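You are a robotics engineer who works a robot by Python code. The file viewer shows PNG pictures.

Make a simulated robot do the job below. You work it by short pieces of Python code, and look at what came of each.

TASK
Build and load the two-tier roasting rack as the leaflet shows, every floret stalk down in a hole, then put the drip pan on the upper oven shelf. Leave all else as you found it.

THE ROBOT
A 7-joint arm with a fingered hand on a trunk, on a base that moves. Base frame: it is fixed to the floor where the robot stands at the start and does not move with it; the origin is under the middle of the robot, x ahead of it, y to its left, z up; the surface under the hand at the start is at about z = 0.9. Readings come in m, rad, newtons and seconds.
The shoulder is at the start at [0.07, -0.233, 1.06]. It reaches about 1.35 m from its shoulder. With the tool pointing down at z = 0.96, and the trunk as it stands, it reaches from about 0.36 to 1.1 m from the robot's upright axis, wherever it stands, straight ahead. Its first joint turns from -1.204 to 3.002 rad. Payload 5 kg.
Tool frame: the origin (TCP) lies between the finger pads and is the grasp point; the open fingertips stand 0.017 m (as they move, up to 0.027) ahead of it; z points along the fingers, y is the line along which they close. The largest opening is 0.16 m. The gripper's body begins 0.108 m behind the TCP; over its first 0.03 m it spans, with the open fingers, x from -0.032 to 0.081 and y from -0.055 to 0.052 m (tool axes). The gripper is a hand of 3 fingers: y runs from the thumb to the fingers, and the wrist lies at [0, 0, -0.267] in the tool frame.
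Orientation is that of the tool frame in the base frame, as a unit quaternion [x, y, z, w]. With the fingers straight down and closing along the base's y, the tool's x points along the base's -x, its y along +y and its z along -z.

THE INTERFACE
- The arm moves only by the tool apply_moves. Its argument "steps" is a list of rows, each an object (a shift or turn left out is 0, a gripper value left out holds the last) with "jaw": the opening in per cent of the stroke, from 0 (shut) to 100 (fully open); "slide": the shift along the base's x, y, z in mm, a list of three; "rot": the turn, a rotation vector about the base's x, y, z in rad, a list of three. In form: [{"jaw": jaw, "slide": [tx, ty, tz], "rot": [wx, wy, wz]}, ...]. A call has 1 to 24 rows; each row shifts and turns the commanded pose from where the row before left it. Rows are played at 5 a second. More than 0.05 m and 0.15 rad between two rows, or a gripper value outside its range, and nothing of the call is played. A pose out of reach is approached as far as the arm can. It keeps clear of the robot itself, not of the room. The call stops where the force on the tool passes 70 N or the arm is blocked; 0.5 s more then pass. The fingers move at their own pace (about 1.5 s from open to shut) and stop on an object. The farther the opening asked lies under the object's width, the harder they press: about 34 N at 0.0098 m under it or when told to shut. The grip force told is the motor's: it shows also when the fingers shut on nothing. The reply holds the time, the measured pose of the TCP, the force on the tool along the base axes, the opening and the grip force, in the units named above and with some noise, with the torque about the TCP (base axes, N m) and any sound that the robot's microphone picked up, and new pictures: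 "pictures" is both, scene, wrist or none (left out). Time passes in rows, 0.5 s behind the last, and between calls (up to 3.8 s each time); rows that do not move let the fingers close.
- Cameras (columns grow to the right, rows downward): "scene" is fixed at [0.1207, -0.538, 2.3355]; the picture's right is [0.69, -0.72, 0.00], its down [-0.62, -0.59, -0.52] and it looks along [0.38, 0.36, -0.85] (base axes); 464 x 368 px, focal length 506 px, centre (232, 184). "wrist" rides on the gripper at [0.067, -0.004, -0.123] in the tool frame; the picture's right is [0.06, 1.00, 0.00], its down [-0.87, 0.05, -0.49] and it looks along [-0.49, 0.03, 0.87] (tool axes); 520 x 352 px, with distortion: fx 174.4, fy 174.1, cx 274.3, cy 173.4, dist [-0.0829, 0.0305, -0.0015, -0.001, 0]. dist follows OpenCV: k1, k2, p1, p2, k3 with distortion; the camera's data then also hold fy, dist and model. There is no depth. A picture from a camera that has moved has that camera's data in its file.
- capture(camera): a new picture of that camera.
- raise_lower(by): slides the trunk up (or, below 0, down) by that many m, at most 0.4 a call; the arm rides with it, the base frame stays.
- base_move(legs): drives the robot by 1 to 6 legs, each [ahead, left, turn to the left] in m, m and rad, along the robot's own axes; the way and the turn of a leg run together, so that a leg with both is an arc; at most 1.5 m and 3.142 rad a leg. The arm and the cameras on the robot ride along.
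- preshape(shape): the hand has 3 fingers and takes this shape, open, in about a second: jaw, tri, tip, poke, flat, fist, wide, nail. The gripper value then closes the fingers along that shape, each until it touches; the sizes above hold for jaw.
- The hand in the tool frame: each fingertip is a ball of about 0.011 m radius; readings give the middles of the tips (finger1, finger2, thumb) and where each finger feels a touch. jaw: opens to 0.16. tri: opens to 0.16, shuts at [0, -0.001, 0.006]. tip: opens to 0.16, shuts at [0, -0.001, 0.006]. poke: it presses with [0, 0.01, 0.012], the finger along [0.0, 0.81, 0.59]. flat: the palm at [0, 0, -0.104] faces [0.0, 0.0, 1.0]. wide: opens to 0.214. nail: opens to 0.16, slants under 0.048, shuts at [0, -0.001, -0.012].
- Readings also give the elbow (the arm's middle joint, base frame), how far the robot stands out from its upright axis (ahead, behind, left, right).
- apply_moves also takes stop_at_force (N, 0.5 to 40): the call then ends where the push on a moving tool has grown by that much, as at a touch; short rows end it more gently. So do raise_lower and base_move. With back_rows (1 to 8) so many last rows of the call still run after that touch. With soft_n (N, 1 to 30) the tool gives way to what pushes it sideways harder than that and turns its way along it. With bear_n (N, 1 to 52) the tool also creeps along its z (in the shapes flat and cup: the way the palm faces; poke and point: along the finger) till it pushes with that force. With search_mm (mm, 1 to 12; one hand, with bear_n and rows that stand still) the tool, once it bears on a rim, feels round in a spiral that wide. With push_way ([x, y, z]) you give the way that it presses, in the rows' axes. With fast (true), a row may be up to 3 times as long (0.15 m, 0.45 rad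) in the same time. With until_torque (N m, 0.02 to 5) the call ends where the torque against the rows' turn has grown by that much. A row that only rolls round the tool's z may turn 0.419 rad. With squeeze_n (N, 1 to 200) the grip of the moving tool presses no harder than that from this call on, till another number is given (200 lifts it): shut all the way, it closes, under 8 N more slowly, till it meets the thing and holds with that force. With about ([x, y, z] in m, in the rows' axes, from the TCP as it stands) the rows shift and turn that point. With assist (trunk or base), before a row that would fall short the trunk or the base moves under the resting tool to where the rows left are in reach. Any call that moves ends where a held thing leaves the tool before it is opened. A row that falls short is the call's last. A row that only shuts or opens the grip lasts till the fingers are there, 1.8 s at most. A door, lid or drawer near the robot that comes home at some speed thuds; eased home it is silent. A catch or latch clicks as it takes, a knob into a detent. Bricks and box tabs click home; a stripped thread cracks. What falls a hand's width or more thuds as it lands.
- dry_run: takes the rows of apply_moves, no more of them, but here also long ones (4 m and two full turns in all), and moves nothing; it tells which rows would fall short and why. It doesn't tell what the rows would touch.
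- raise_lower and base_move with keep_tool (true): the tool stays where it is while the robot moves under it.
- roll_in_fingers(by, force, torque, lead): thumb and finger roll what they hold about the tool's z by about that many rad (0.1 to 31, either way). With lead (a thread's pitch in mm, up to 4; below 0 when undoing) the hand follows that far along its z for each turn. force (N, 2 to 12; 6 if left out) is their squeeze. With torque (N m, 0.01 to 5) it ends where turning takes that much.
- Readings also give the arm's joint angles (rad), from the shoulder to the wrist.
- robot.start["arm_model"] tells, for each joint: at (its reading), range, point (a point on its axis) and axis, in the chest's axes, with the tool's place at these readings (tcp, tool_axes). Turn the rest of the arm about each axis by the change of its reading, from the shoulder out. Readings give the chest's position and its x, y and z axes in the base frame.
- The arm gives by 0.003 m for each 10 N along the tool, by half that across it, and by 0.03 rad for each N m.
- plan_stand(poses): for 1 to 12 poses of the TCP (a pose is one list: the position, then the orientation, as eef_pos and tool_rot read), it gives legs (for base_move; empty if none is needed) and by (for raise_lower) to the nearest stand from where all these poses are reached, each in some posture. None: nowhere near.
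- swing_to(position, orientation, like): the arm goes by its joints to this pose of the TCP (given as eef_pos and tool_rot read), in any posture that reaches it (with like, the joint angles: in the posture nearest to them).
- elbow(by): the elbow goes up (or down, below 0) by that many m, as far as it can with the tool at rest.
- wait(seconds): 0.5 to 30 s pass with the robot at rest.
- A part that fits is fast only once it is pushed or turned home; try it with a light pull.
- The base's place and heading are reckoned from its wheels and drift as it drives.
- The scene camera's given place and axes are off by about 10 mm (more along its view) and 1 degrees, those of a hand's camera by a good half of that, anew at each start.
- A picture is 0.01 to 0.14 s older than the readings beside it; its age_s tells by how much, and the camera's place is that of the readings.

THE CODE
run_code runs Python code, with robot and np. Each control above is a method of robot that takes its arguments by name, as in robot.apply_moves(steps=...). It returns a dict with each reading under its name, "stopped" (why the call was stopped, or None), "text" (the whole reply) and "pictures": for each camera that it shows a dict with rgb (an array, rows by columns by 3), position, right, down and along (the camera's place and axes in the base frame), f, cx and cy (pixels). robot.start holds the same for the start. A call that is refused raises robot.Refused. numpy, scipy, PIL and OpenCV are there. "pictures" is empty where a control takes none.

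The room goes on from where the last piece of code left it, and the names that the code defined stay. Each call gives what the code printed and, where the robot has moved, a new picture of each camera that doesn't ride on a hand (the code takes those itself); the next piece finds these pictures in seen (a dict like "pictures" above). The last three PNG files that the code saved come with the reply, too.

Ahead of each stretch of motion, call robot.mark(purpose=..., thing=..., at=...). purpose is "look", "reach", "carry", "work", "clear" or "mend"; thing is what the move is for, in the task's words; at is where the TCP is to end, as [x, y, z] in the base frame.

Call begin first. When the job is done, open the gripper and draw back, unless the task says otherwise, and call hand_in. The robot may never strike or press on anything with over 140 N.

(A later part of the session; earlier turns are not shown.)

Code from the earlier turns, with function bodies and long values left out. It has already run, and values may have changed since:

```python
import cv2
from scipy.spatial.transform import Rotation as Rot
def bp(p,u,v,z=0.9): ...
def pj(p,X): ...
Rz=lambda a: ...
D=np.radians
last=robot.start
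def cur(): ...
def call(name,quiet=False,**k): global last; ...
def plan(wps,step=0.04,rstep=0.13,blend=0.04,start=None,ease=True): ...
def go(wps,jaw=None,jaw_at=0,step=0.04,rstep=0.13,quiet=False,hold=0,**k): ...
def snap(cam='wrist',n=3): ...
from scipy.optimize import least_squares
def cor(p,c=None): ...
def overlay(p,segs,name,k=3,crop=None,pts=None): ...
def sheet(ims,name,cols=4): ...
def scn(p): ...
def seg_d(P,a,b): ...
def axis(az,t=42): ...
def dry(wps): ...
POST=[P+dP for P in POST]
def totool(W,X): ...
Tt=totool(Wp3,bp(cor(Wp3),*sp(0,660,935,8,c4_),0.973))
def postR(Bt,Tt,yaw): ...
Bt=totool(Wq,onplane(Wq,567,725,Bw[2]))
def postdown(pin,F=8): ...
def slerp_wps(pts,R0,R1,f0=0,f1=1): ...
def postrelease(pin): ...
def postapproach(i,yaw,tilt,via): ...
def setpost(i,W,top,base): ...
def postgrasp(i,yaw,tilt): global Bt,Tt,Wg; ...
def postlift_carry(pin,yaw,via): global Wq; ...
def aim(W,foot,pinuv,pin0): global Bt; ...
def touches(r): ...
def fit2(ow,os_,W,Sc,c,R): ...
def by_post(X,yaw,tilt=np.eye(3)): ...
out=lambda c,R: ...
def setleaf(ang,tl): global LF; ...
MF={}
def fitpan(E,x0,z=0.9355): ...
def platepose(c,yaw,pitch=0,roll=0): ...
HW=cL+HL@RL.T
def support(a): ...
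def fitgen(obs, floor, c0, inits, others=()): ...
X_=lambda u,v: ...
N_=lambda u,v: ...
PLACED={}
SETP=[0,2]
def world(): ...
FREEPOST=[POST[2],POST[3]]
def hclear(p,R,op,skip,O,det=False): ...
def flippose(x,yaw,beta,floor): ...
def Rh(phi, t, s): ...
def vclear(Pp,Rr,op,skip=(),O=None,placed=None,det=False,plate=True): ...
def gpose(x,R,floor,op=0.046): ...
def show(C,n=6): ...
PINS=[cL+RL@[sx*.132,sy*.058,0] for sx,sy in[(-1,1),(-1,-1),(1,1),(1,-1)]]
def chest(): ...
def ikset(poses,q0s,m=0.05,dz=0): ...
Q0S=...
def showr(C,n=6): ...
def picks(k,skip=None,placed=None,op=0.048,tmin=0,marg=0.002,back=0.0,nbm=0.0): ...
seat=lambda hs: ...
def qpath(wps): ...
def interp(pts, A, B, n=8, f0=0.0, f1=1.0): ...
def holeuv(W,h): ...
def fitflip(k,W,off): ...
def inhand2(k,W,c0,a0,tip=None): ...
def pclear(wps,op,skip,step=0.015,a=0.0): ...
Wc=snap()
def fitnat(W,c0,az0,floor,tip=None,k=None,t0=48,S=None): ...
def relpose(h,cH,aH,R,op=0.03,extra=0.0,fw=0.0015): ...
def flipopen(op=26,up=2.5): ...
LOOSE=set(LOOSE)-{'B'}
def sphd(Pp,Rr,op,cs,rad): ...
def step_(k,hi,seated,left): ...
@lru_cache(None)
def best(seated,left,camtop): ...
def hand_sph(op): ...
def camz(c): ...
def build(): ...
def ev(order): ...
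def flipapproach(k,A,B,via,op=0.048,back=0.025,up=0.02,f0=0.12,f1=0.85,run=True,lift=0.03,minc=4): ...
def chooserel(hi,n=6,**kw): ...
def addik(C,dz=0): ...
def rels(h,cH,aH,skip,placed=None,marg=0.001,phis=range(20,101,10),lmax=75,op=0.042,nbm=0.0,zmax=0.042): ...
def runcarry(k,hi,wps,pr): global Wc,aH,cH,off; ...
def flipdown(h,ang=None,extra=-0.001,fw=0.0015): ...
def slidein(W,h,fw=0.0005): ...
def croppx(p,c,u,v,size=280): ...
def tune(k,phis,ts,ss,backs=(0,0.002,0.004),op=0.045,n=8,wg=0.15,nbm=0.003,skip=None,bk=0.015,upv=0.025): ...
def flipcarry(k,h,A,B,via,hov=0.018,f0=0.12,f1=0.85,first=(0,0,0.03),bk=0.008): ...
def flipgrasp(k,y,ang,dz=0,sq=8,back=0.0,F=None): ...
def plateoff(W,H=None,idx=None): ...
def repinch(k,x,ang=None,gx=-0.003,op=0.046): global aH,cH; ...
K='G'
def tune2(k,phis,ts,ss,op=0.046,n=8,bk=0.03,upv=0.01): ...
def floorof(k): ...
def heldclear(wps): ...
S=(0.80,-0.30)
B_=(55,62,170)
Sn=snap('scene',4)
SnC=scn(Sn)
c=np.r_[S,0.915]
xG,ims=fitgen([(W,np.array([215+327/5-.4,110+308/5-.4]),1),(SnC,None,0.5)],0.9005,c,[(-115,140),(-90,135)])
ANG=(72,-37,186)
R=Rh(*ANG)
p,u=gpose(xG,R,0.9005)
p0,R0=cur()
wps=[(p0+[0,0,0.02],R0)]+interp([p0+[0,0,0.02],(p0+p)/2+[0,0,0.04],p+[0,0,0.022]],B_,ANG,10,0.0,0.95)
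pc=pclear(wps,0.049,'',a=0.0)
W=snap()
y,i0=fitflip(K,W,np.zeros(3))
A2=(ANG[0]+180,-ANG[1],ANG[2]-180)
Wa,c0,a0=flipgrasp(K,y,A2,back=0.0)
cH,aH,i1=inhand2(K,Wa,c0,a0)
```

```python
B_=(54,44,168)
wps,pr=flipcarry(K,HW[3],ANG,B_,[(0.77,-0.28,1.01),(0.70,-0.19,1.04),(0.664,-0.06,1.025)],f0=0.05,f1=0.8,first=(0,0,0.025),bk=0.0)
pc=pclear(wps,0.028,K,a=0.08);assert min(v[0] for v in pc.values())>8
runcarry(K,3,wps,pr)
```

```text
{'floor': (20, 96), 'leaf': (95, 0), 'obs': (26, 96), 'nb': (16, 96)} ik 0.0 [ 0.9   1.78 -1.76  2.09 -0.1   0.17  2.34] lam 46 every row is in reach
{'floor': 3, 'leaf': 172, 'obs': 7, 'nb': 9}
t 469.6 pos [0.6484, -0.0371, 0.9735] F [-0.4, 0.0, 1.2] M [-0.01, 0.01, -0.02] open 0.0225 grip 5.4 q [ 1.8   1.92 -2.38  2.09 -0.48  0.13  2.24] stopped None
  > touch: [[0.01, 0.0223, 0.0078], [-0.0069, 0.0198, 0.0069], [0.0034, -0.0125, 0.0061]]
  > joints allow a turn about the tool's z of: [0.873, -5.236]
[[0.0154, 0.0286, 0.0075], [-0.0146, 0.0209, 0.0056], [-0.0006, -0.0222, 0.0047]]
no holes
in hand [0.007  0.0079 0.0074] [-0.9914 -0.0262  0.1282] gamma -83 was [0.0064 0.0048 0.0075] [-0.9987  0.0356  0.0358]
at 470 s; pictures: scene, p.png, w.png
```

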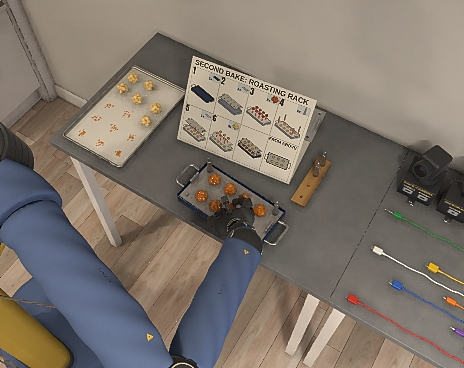

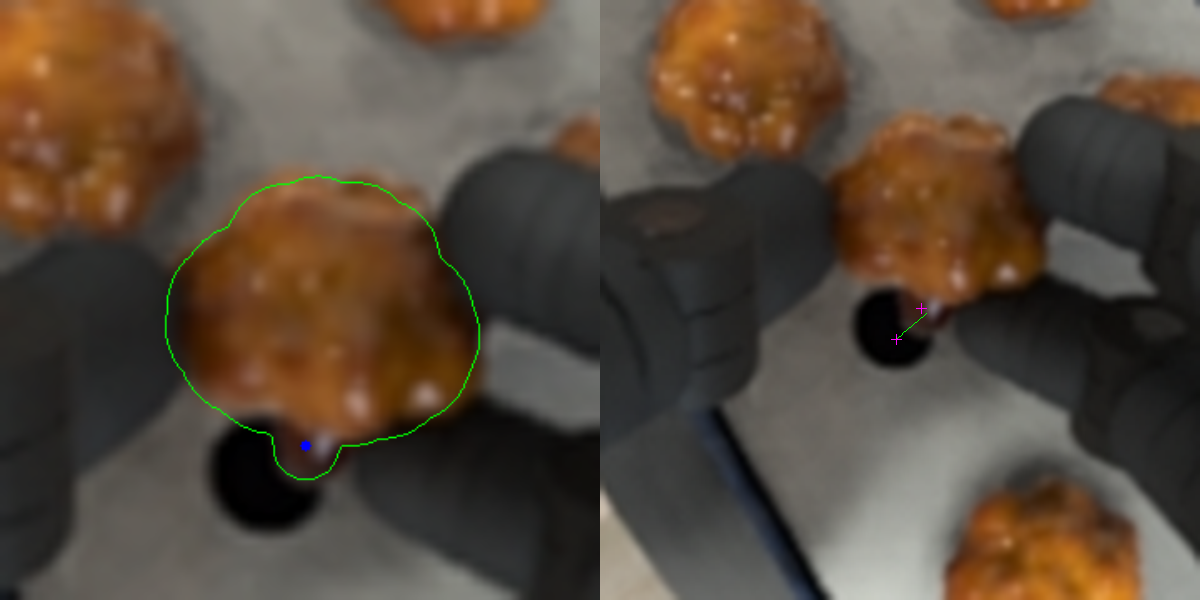

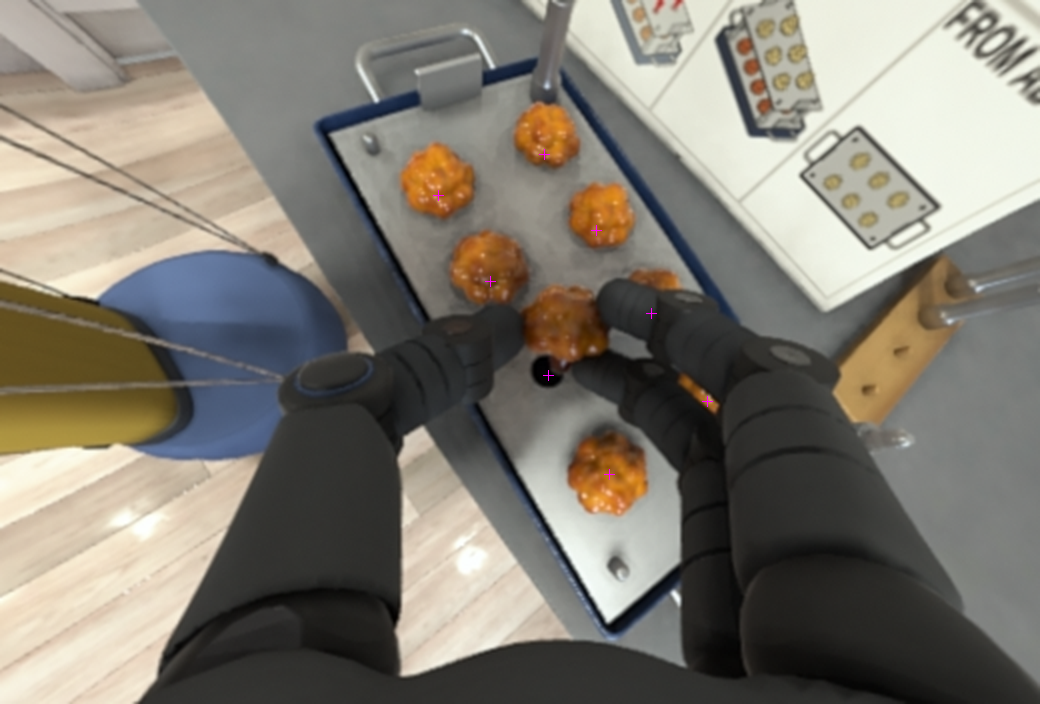

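```python
cH,aH,i2=inhand2(K,Wc,cH,aH,np.array([215+324/5-.4,120+316/5-.4]))
s=bp(cor(Wc),215+293/5-.4,120+328/5-.4,0.9306);print(s-HW[3]);lv=np.array([-np.sin(D(B_[0])),np.cos(D(B_[0])),0])
W,im=flipdown(s+0.001*lv,None,-0.0005,fw=0.001);sheet([im],'p.png',1)
```

```text
in hand [0.007  0.0087 0.0073] [-0.9953 -0.0338  0.0905] gamma -85 was [0.007  0.0079 0.0074] [-0.9914 -0.0262  0.1282]
[0.0004 0.0023 0.    ]
lam 42 z 24.0 left [0.0017 0.0002 0.001 ] [-0.3, 0.5, 0.9] None
tip [0.0021 0.0012 0.0079] lam 41.90287427158253
at 471 s; pictures: scene, p.png
```

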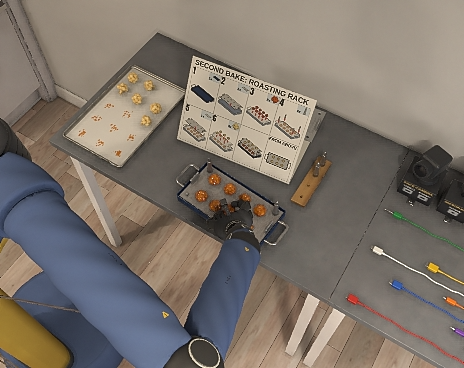

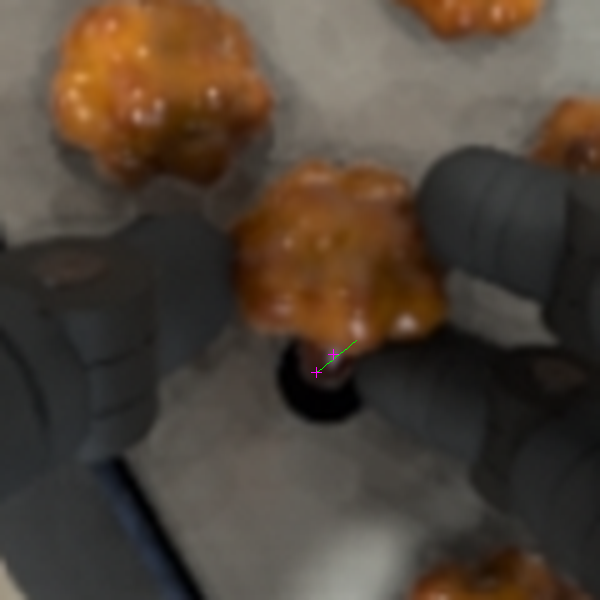

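```python
r=call('apply_moves',steps=[{'slide':[-1.5,-1.2,-1.5]},{'slide':[0,0,0]}],quiet=True)
W,im2=flipopen(op=34,up=2.5);sheet([im,im2],'p.png',2)
```

```text
t 473.6 pos [0.6495, -0.0356, 0.9546] F [0.2, 0.1, 1.0] M [-0.04, 0.0, -0.03] open 0.0553 grip 0.1 q [ 1.55  1.83 -2.28  2.08 -0.29  0.14  2.27] stopped None
  > joints allow a turn about the tool's z of: [0.698, -5.236]
[[0.0155, 0.0382, 0.0072], [-0.0144, 0.0383, 0.006], [0.0004, -0.0401, 0.0053]]
at 474 s; pictures: scene, p.png
```

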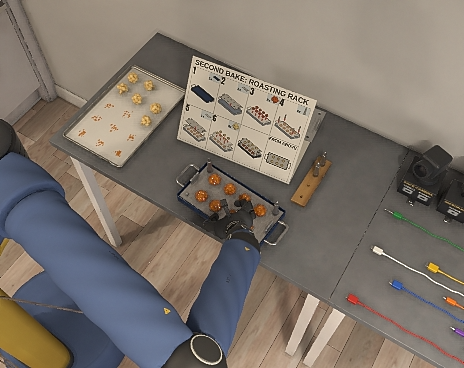

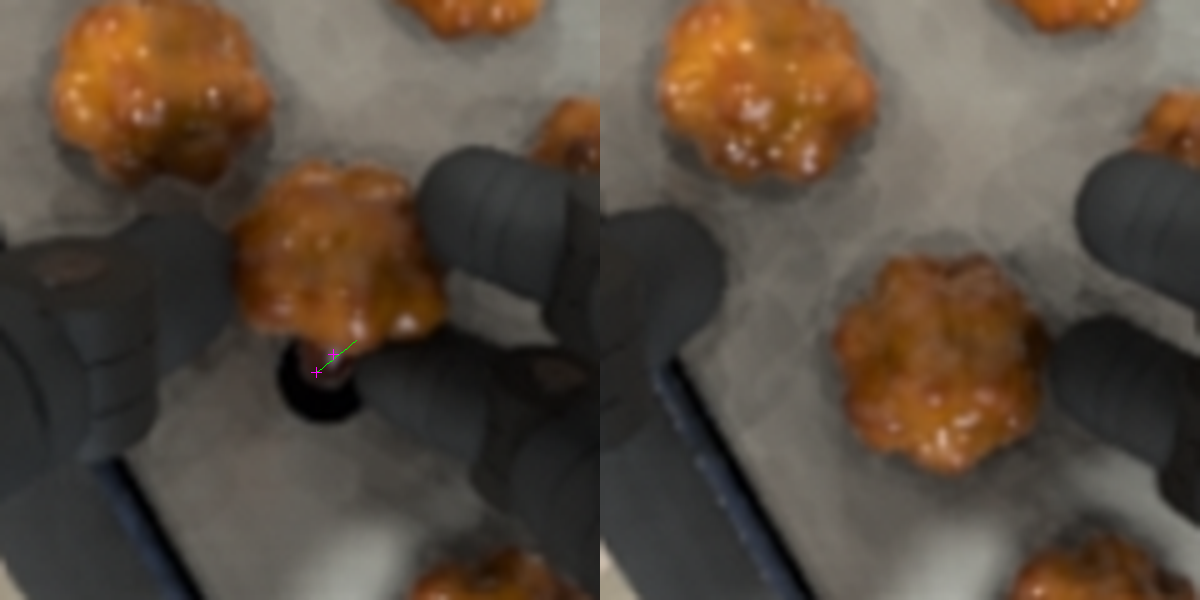

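```python
LOOSE.discard('G');PLACED['G']=HW[3]+[0,0,0.008];EMPTY=[]
GQ=np.array([0,0,0.0057])
def ppose(X,ang,h): R=Rh(*ang);return np.r_[X[:2],h]-R@GQ,R
FP0=list(FREEPOST)
for i,X in enumerate(FP0):
    FREEPOST[:]=FP0[i+1:]
    for ang in [(35,78,180),(45,78,180),(55,78,180),(45,70,180)]:
        p,R=ppose(X,ang,0.956);ok,Q=ikset([(p,R)],[[0,1.2,-1.2,1.5,0.8,0.6,2.2],[-0.6,0.7,0.5,1.3,-1,0.6,1.8]]+Q0S)
        print('post',i,ang,{q:round(v[0]*1000) for q,v in vclear(p[None],R[None],0.034).items()},ok,np.round(Q[0],2))
FREEPOST[:]=FP0
for j,phis in ((1,(-20,-10,0,10,25,40,90)),(3,(0,15,30,45,60,75))):
    for f in phis:
        p,R=ppose(PINS[j],(f,78,180),0.9306+0.041);ok,Q=ikset([(p,R)],[[0,1.2,-1.2,1.5,0.8,0.6,2.2],[-0.6,0.7,0.5,1.3,-1,0.6,1.8]]+Q0S)
        SETP.append(j);O=[o for o in world() if np.linalg.norm(o[0][:2]-PINS[j][:2])>0.003];SETP.pop()
        print('pin',j,f,{q:round(v[0]*1000) for q,v in vclear(p[None],R[None],0.03,O=O).items()},ok,np.round(Q[0],2))
```

```text
post 0 (35, 78, 180) {'floor': 30, 'leaf': 18, 'obs': 17, 'nb': 89} [ True] [ 0.21  1.31 -0.97  1.36  0.48  0.46  2.91]
post 0 (45, 78, 180) {'floor': 30, 'leaf': 26, 'obs': 16, 'nb': 113} [ True] [ 0.29  1.28 -1.    1.24  0.4   0.71  2.88]
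post 0 (55, 78, 180) {'floor': 30, 'leaf': 32, 'obs': 15, 'nb': 130} [ True] [ 0.41  1.24 -1.05  1.1   0.29  0.95  2.8 ]
post 0 (45, 70, 180) {'floor': 30, 'leaf': 25, 'obs': 17, 'nb': 119} [ True] [ 0.34  1.34 -1.01  1.32  0.21  0.62  2.8 ]
post 1 (35, 78, 180) {'floor': 30, 'leaf': 19, 'obs': 17, 'nb': 118} [ True] [ 0.31  1.24 -0.97  1.28  0.38  0.48  2.87]
post 1 (45, 78, 180) {'floor': 30, 'leaf': 31, 'obs': 16, 'nb': 143} [ True] [ 0.4   1.21 -1.01  1.15  0.29  0.74  2.83]
post 1 (55, 78, 180) {'floor': 30, 'leaf': 45, 'obs': 16, 'nb': 169} [ True] [ 0.53  1.17 -1.08  0.99  0.17  0.99  2.75]
post 1 (45, 70, 180) {'floor': 30, 'leaf': 30, 'obs': 17, 'nb': 151} [ True] [ 0.46  1.27 -1.02  1.22  0.09  0.65  2.75]
pin 1 -20 {'floor': 15, 'leaf': 181, 'obs': 11, 'nb': 15} [ True] [-0.49  0.56 -0.66  2.28  1.38 -0.29  1.59]
pin 1 -10 {'floor': 15, 'leaf': 184, 'obs': 12, 'nb': 10} [ True] [-0.46  0.79 -0.8   2.29  1.37 -0.31  1.75]
pin 1 0 {'floor': 15, 'leaf': 188, 'obs': 12, 'nb': 7} [ True] [-0.3   1.03 -1.08  2.28  1.42 -0.3   1.93]
pin 1 10 {'floor': 15, 'leaf': 193, 'obs': 13, 'nb': 3} [ True] [-0.29  1.16 -1.12  2.26  1.29 -0.23  2.08]
pin 1 25 {'floor': 15, 'leaf': 191, 'obs': 15, 'nb': -1} [ True] [-0.25  1.33 -1.17  2.21  1.1  -0.06  2.27]
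pin 1 40 {'floor': 15, 'leaf': 185, 'obs': 18, 'nb': -5} [ True] [-0.17  1.45 -1.2   2.14  0.92  0.15  2.39]
pin 1 90 {'floor': 15, 'leaf': 158, 'obs': 12, 'nb': -2} [ True] [ 0.28  1.48 -1.22  1.83  0.01  0.94  2.24]
pin 3 0 {'floor': 15, 'leaf': 234, 'obs': 10, 'nb': 10} [ True] [-0.46  1.46 -1.03  2.02  1.4  -0.28  2.63]
pin 3 15 {'floor': 15, 'leaf': 240, 'obs': 10, 'nb': 14} [ True] [-0.45  1.54 -1.08  1.92  1.31 -0.03  2.77]
pin 3 30 {'floor': 15, 'leaf': 236, 'obs': 10, 'nb': 18} [ True] [-0.39  1.58 -1.13  1.79  1.24  0.24  2.86]
pin 3 45 {'floor': 15, 'leaf': 229, 'obs': 10, 'nb': 24} [ True] [-0.3   1.59 -1.16  1.66  1.16  0.53  2.93]
pin 3 60 {'floor': 15, 'leaf': 223, 'obs': 8, 'nb': 29} [ True] [-0.57  1.56 -0.77  1.53  1.06  0.84  2.95]
pin 3 75 {'floor': 15, 'leaf': 218, 'obs': 3, 'nb': 26} [ True] [-0.03  1.52 -1.18  1.4   0.93  1.16  2.93]
at 474 s; pictures: none, as the robot has not moved
```

```python
def postappr(X,A,B,via,op=0.04,back=0.04,f0=0.05,f1=0.85,lift=0.04,first=None):
    p,R=ppose(X,B,0.956);u=R[:,2]*[1,1,0];u/=np.linalg.norm(u);pp=p-u*back;p0,R0=cur();p1=p0+([0,0,lift] if first is None else first)
    wps=[(p1,R0)]+interp([p1]+[np.array(v) for v in via]+[pp],A,B,12,f0,f1)
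    pc=pclear(wps,0.05,'',a=0.08);t=dry(wps+[(p,R)]);print(pc,t)
    if 'every row is in reach' not in t or min(v[0] for v in pc.values())<7: raise Exception('path')
    robot.mark(purpose='reach',thing='post',at=[float(v) for v in p])
    r=go(wps,jaw=op/0.0016,jaw_at=2,step=0.045,rstep=0.14);print(r['elbow'])
    W=snap();overlay(W,[[X,X-[0,0,0.072]]],'w.png',6,(205,80,345,240),pts=[np.r_[X[:2],z] for z in(0.915,0.975)]);return W
PA=(50,76,180)
W=postappr(POST[2],B_,PA,[(0.69,-0.14,1.05),(0.80,-0.24,1.04),(0.90,-0.215,0.98)])
Sn=snap('scene',4);overlay(Sn,[],'s.png',9,(170,150,300,260))
```

```text
{'floor': (30, 96), 'leaf': (46, 96), 'obs': (18, 96), 'nb': (15, 0)} every row is in reach
t 483.5 pos [0.9393, -0.1676, 0.9566] F [-0.8, -0.8, 0.1] M [-0.02, 0.0, -0.02] open 0.0399 grip 0.0 q [ 0.02  1.25 -0.56  1.22  0.04  0.86  2.62] stopped None
  > joints allow a turn about the tool's z of: [1.396, -6.283]
[0.3427, -0.3213, 1.32]
at 484 s; pictures: scene, w.png, s.png
```

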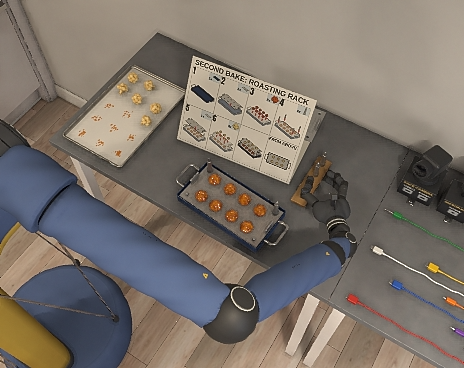

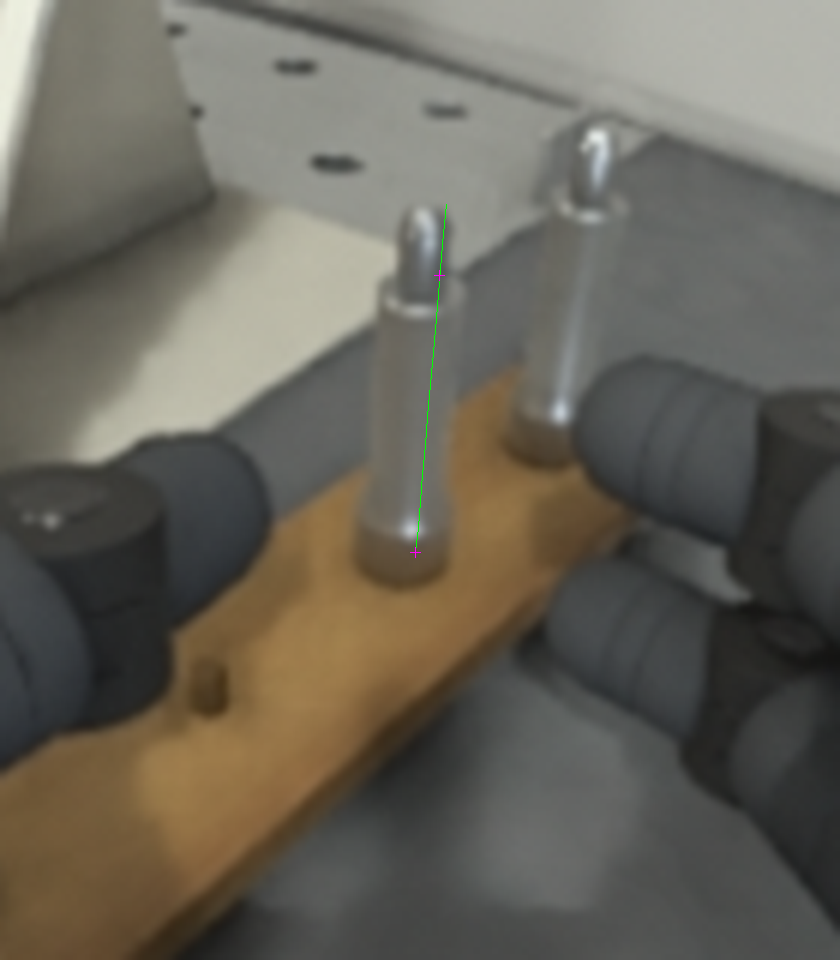

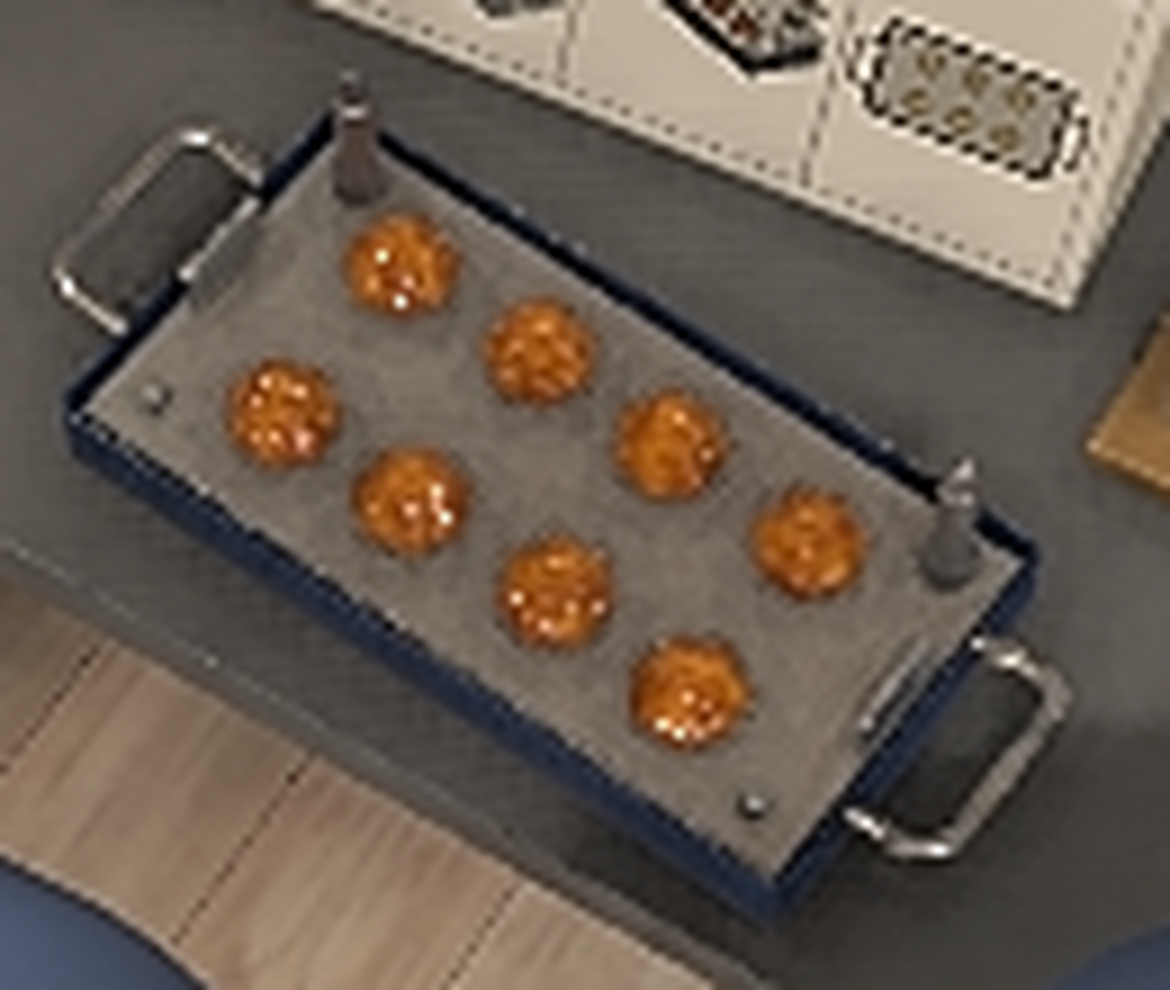

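```python
def px6(W,u,v,z): return bp(cor(W),205+(u+.5)/6-.5,80+(v+.5)/6-.5,z)
b=px6(W,403,548,0.915);t_=px6(W,421,288,0.975);print(b,t_,POST[2],px6(W,545,432,0.915),px6(W,589,205,0.975),POST[3])
X=(b*0.7+t_*0.3)
def postpinch(X,ang,sq=12):
    global Bt,Tt
    p,R=ppose(X,ang,0.956);r=go([(p,R)],step=0.014,quiet=True);e=p-cur()[0];print('err',e,r['wrist_force'])
    rows=[{'slide':[float(v) for v in e*1000],'jaw':0}] if np.linalg.norm(e)>0.001 else []
    r=call('apply_moves',steps=rows+[{'jaw':0}]*6,squeeze_n=sq);print(r['fingertips'])
    W=snap();Bt=totool(W,np.r_[X[:2],0.915]);Tt=totool(W,np.r_[X[:2],0.975])
    overlay(W,[[np.r_[X[:2],0.915],np.r_[X[:2],0.987]]],'w.png',6,(205,80,345,240),pts=[np.r_[X[:2],z] for z in(0.915,0.975)]);return W
Wg=postpinch(X,PA)
```

```text
[ 0.969  -0.1305  0.915 ] [ 0.9652 -0.1344  0.975 ] [ 0.9703 -0.1327  0.987 ] [ 1.0203 -0.1182  0.915 ] [ 1.0115 -0.1264  0.975 ] [ 1.0201 -0.1228  0.987 ]
err [-0.0011 -0.0014  0.0004] [-0.1, -0.9, -0.1]
t 486.6 pos [0.9644, -0.1372, 0.9585] F [-0.1, 0.1, -0.1] M [0.0, 0.01, 0.0] open 0.0097 grip 11.9 q [ 0.09  1.23 -0.58  1.23 -0.01  0.81  2.59] stopped None
  > mean force: [0.14, -0.18, -0.11]
  > touch: [[0.0134, 0.0074, 0.0052], [-0.0142, 0.0072, 0.0092], [0.0, -0.0064, 0.0063]]
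  > joints allow a turn about the tool's z of: [1.396, -6.283]
[[0.015, 0.0146, 0.0064], [-0.014, 0.0146, 0.0061], [-0.0001, -0.0161, 0.0038]]
at 487 s; pictures: scene, w.png
```

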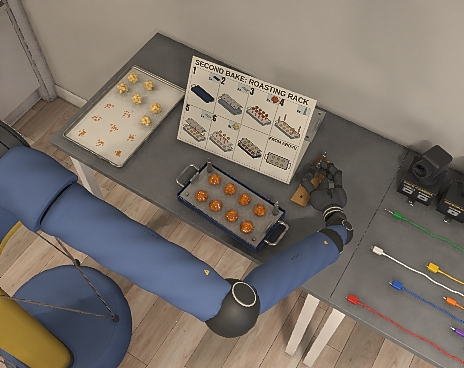

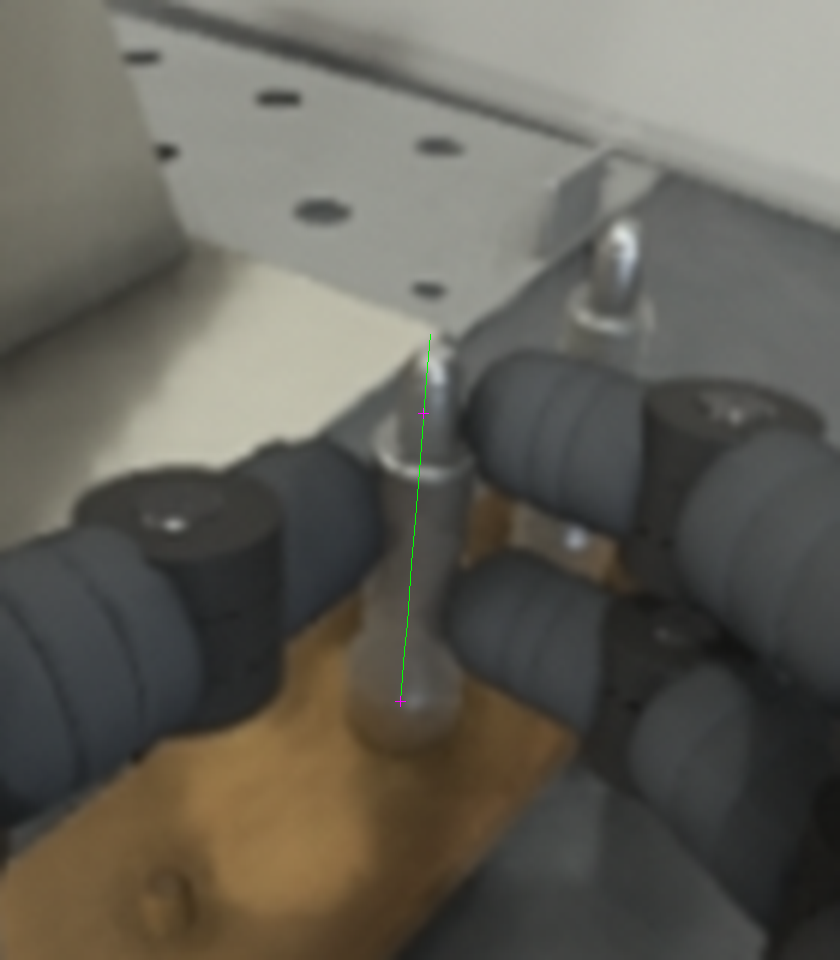

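```python
def postcarry2(j,A,B,via,hov=0.03):
    p0,R0=cur();R=Rz(D(B[0]-A[0]))@R0;p=PINS[j]+[0,0,hov]-R@Bt;p1=p0+[0,0,0.04]
    wps=[(p1,R0)]+interp([p1]+[np.array(v) for v in via]+[p+[0,0,0.02]],A,B,12,0.1,0.85)+[(p,R)]
    pc=pclear(wps,0.012,'',a=0.05);t=dry(wps+[(p-[0,0,hov],R)])
    pl=plan(wps[:-1],0.01,0.1,ease=False)[6:];Fo=np.array([q+Rq@Bt for q,Rq,s in pl]);fc=min(seg_d(Fo,a,b).min()-rr-0.01 for a,b,rr in world());print(pc,'foot',round(fc*1000),t)
    if 'every row is in reach' not in t or min(v[0] for v in pc.values())<7 or fc<0.008: raise Exception('path')
    robot.mark(purpose='carry',thing='post',at=[float(v) for v in p-[0,0,hov]])
    r=call('apply_moves',quiet=True,steps=[{'slide':[0,0,3]},{'slide':[0,0,7]},{'slide':[0,0,12]}]);print(r['wrist_force'],r['touch'])
    if r['wrist_force'][2]<-3: raise Exception('stuck')
    r=go(wps,step=0.045,rstep=0.13)
    W=snap();circ=lambda c,r:[c+[r*np.cos(t),r*np.sin(t),0] for t in np.linspace(0,2*np.pi,17)];Bw=W['tcp']+W['R']@Bt
    overlay(W,[circ(Bw,0.0095),circ(PINS[j],0.004)],'w.png',8,(225,130,325,260),pts=[PINS[j],PINS[j]+[0,0,0.012],W['tcp']+W['R']@Tt]);return W
FREEPOST.pop(0)
PB=(0,76,180)
Wq=postcarry2(1,PA,PB,[(0.93,-0.155,1.035),(0.77,-0.10,1.085),(0.635,0.07,1.06)])
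```

```text
{'floor': (46, 97), 'leaf': (38, 0), 'obs': (25, 0), 'nb': (32, 97)} foot 25 every row is in reach
[0.0, 0.2, -0.6] [[0.0138, 0.0074, 0.0054], [-0.0138, 0.0065, 0.009], [0.0004, -0.0061, 0.0064]]
t 492.7 pos [0.6049, 0.1111, 1.0061] F [0.0, -0.4, -0.6] M [-0.01, 0.03, -0.02] open 0.0096 grip 11.9 q [-0.52  0.97 -0.79  2.37  1.26 -0.33  1.86] stopped None
  > touch: [[0.0132, 0.0069, 0.0054], [-0.0137, 0.0068, 0.0089], [0.0004, -0.0055, 0.0062]]
  > joints allow a turn about the tool's z of: [1.047, -4.887]
at 493 s; pictures: scene, w.png
```

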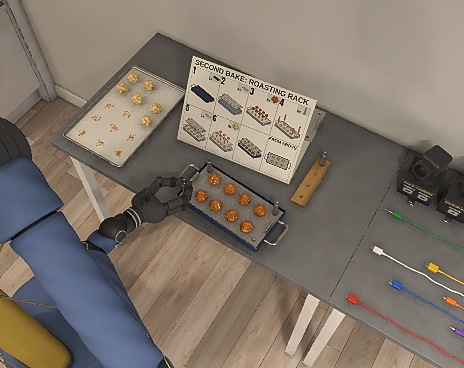

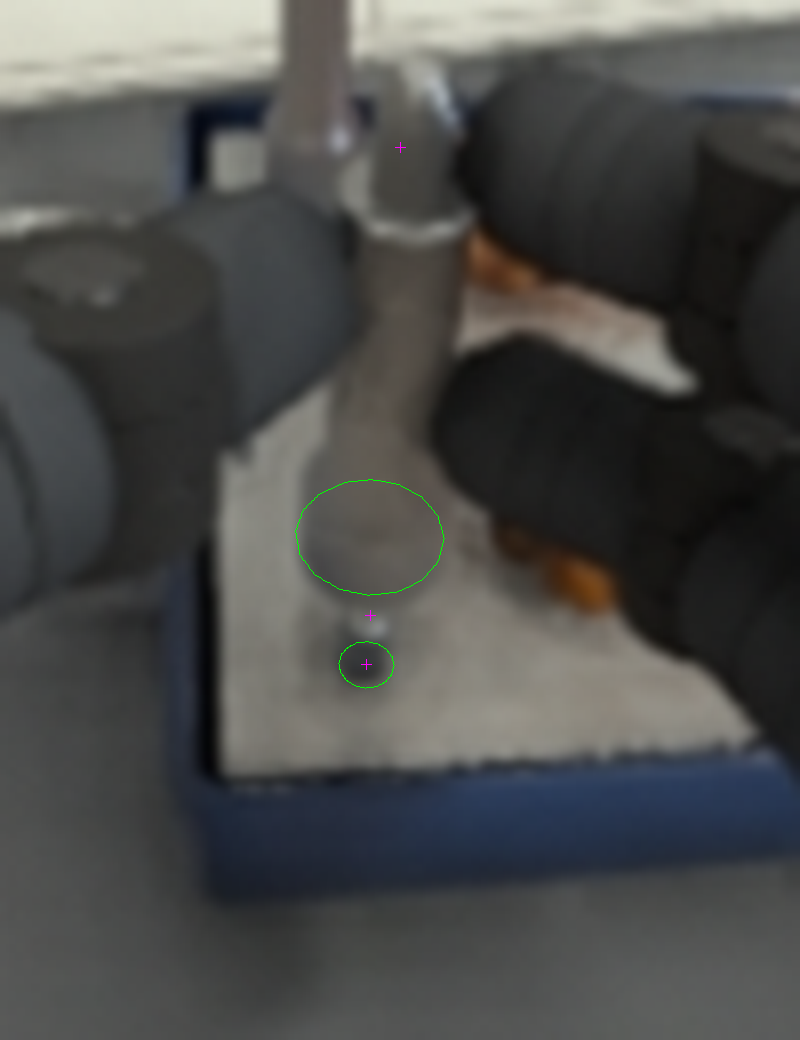

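```python
def px8(u,v): return np.array([225+(u+.5)/8-.5,130+(v+.5)/8-.5])
def footfit(W,foot,top):
    T=np.array(last['touch']);F=np.array(last['fingertips']);n=T-F;n/=np.linalg.norm(n,axis=1)[:,None];A=T+0.0062*n;up=W['R'].T@[0,0,1.]
    print('axis pts',A,'up',up);c=A.mean(0);pc=cor(W)
    def r(x):
        B=x[:3];u=Rot.from_rotvec([0,x[3],x[4]]).as_matrix()@up;d=A-B;e=d-(d@u)[:,None]*u
        return np.r_[(pj(pc,W['tcp']+W['R']@B)[0]-foot)/0.6,(pj(pc,W['tcp']+W['R']@(B+0.06*u))[0]-top)/0.8,e.ravel()/0.0012,x[3:]/0.03]
    f=least_squares(r,np.r_[Bt,0,0],x_scale=[1e-3]*3+[.02,.02]);print('Bt',Bt,'->',f.x[:3],'lean deg',np.degrees(f.x[3:]),'res',np.round(f.fun,1));return f.x[:3]
Bn=footfit(Wq,px8(377,552),px8(408,205));pin=bp(cor(Wq),*px8(366,664),0.9306);print(pin-PINS[1],Wq['R']@(Bn-Bt))
```

```text
axis pts [[ 0.0118  0.0009  0.0046]
 [-0.0135  0.001   0.011 ]
 [ 0.0005  0.0005  0.0076]] up [ 0.9697 -0.0037 -0.2441]
Bt [-0.0407 -0.001   0.0167] -> [-0.0471  0.0004  0.021 ] lean deg [1.607  0.3625] res [ 0.1  0.5  0.3 -0.4  0.   0.3  0.1 -0.1  0.4 -0.4 -0.   0.  -0.   0.9  0.2]
[ 0. -0.  0.] [ 0.0026 -0.0013 -0.0073]
at 493 s; pictures: none, as the robot has not moved
```

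```python
Bt=Bt+(Bn-Bt)*0.75
def postdown2(pin,F=8):
    p0,R=cur();p=pin-R@Bt
    go([(p+[0,0,0.019],R)],step=0.008,quiet=True);e=p-cur()[0];print('lateral',e[:2])
    r=go([(p+[0,0,0.016],R),(p+[0,0,-0.007],R)],step=0.004,stop_at_force=F)
    print('foot over plate',cur()[0]+cur()[1]@Bt-pin)
    W=snap();overlay(W,[],'w.png',8,(225,130,325,260),pts=[pin,W['tcp']+W['R']@Bt]);return W
W=postdown2(pin)
```

```text
lateral [-0.0011  0.0001]
t 495.0 pos [0.6049, 0.1121, 0.9849] F [-0.7, 1.0, 3.3] M [0.0, 0.02, -0.02] open 0.0109 grip 11.6 q [-0.54  0.94 -0.76  2.33  1.22 -0.3   1.89] stopped stopped in row 6: the force on the tool changed by as much as was asked; the commanded pose now lies on the row's line, as far along as the tool got
  > touch: [[0.014, 0.0065, 0.0045], [-0.0144, 0.0076, 0.0089], [0.0, -0.0069, 0.0066]]
  > joints allow a turn about the tool's z of: [1.047, -4.887]
  > stopped in row 6: the force on the tool changed by as much as was asked; the commanded pose now lies on the row's line, as far along as the tool got
foot over plate [0.0003 0.001  0.0054]
at 495 s; pictures: scene, w.png
```

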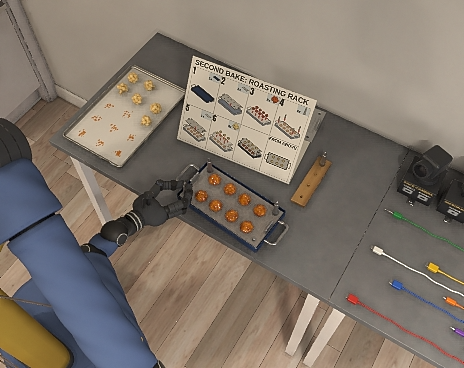

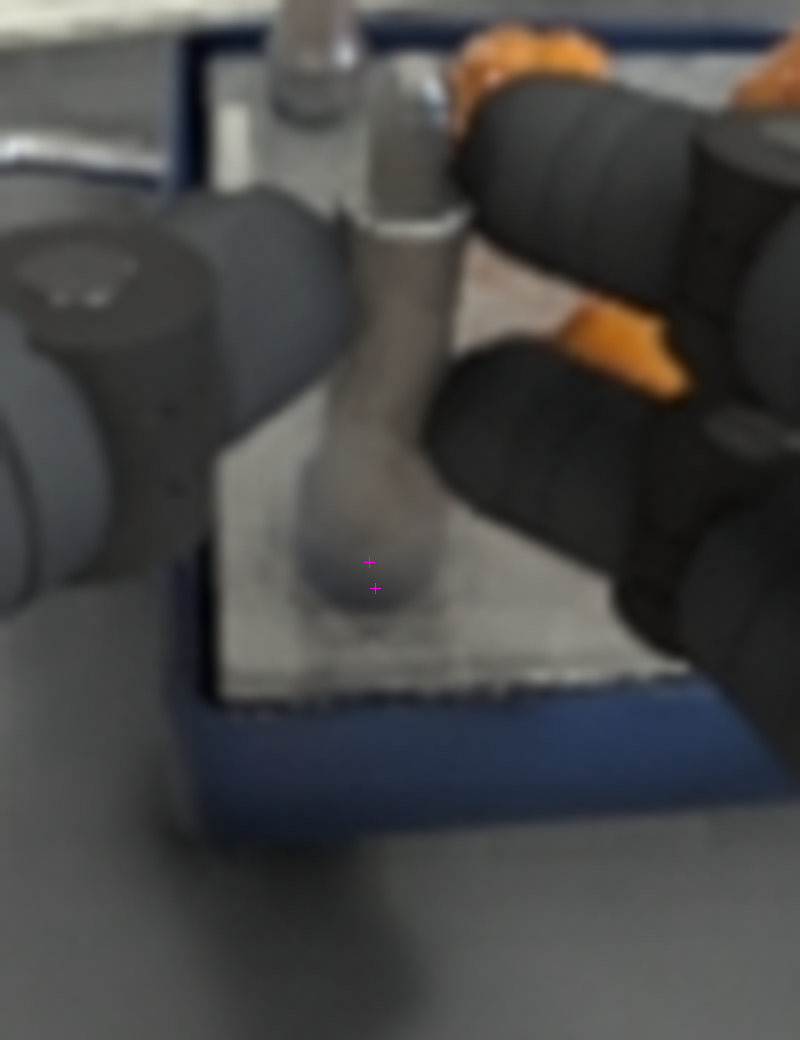

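```python
robot.mark(purpose='work',thing='post',at=[float(v) for v in cur()[0]-[0,0,0.007]])
r=call('apply_moves',steps=[{'slide':[0,0,0]}]*6,bear_n=12,search_mm=4,push_way=[0,0,-1])
print('foot over plate',cur()[0]+cur()[1]@Bt-pin)
W=snap();overlay(W,[],'w.png',8,(225,130,325,260),pts=[pin,W['tcp']+W['R']@Bt])
```

```text
t 498.6 pos [0.6062, 0.1119, 0.9738] F [-1.2, 0.6, 3.5] M [-0.06, 0.04, -0.02] open 0.01 grip 12.4 q [-0.53  0.92 -0.76  2.3   1.21 -0.3   1.9 ] stopped stopped in row 6: it sank and bears again, or is held from two sides; the commanded pose is now the measured one
  > mean force: [0.37, -0.13, 3.83]
  > touch: [[0.0155, 0.0069, 0.0057], [-0.014, 0.0068, 0.0091], [0.0, -0.007, 0.0059]]
  > joints allow a turn about the tool's z of: [1.047, -4.887]
  > the tool went since the first touch: [0.0019, 0.0004, -0.0121]
  > heard: snap
  > stopped in row 6: it sank and bears again, or is held from two sides; the commanded pose is now the measured one
foot over plate [ 0.0016  0.0006 -0.0057]
at 499 s; pictures: scene, w.png
```

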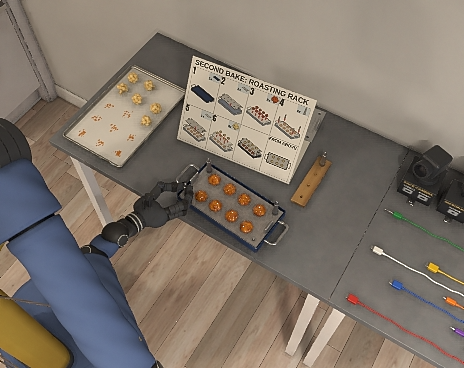

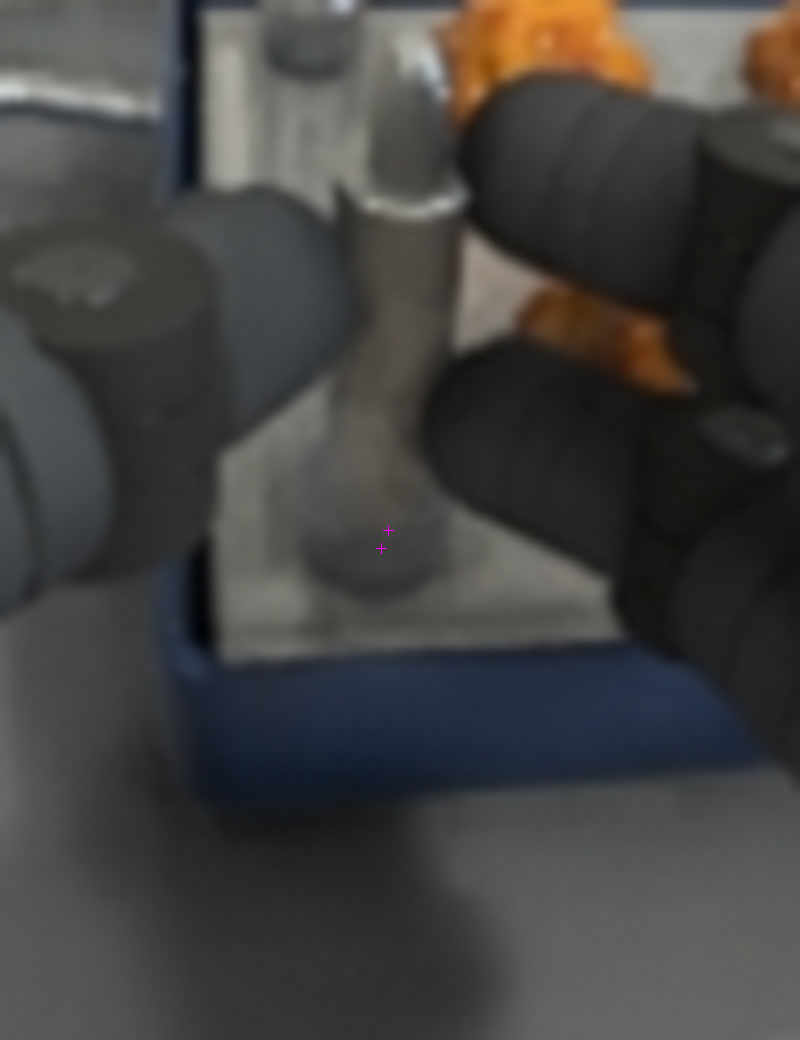

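```python
def postrel(j):
    p,R=cur();u=R[:,2]*[1,1,0];u/=np.linalg.norm(u)
    robot.mark(purpose='clear',thing='post',at=[float(v) for v in p-u*0.035+[0,0,0.03]])
    r=call('apply_moves',steps=[{'slide':[0,0,1.5],'jaw':20},{'jaw':20},{'jaw':20}]);print(r['fingertips'])
    if any(t is not None for t in (r.get('touch') or [])) or np.linalg.norm(r['wrist_force'])>2.5: raise Exception('still touching')
    SETP.append(j);return -u*0.035+[0,0,0.02]
d=postrel(1)
PA=(50,76,180)
W=postappr(POST[3]+[-0.0012,0.002,0],PB,PA,[(0.56,0.06,1.06),(0.66,-0.16,1.06),(0.85,-0.23,1.03),(0.95,-0.20,0.975)],first=d,f0=0.1,f1=0.7)
Sn=snap('scene',4);overlay(Sn,[],'s.png',9,(170,150,300,260))
```

```text
t 499.6 pos [0.6063, 0.1125, 0.9742] F [0.1, 0.6, -0.5] M [-0.02, 0.0, 0.0] open 0.0291 grip 0.0 q [-0.53  0.92 -0.76  2.3   1.21 -0.3   1.9 ] stopped None
  > mean force: [-0.45, -0.08, -0.39]
  > joints allow a turn about the tool's z of: [1.047, -4.887]
[[0.0155, 0.0251, 0.006], [-0.0149, 0.0251, 0.006], [0.0, -0.0275, 0.0054]]
{'floor': (30, 97), 'leaf': (48, 97), 'obs': (25, 97), 'nb': (58, 0)} every row is in reach
t 507.6 pos [0.9915, -0.157, 0.9561] F [0.2, -0.1, 0.4] M [0.04, -0.04, -0.08] open 0.0393 grip 0.0 q [ 0.13  1.06 -0.23  1.06 -0.62  0.8   2.15] stopped None
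  > joints allow a turn about the tool's z of: [1.396, -6.283]
[0.3685, -0.2721, 1.2384]
at 508 s; pictures: scene, w.png, s.png
```

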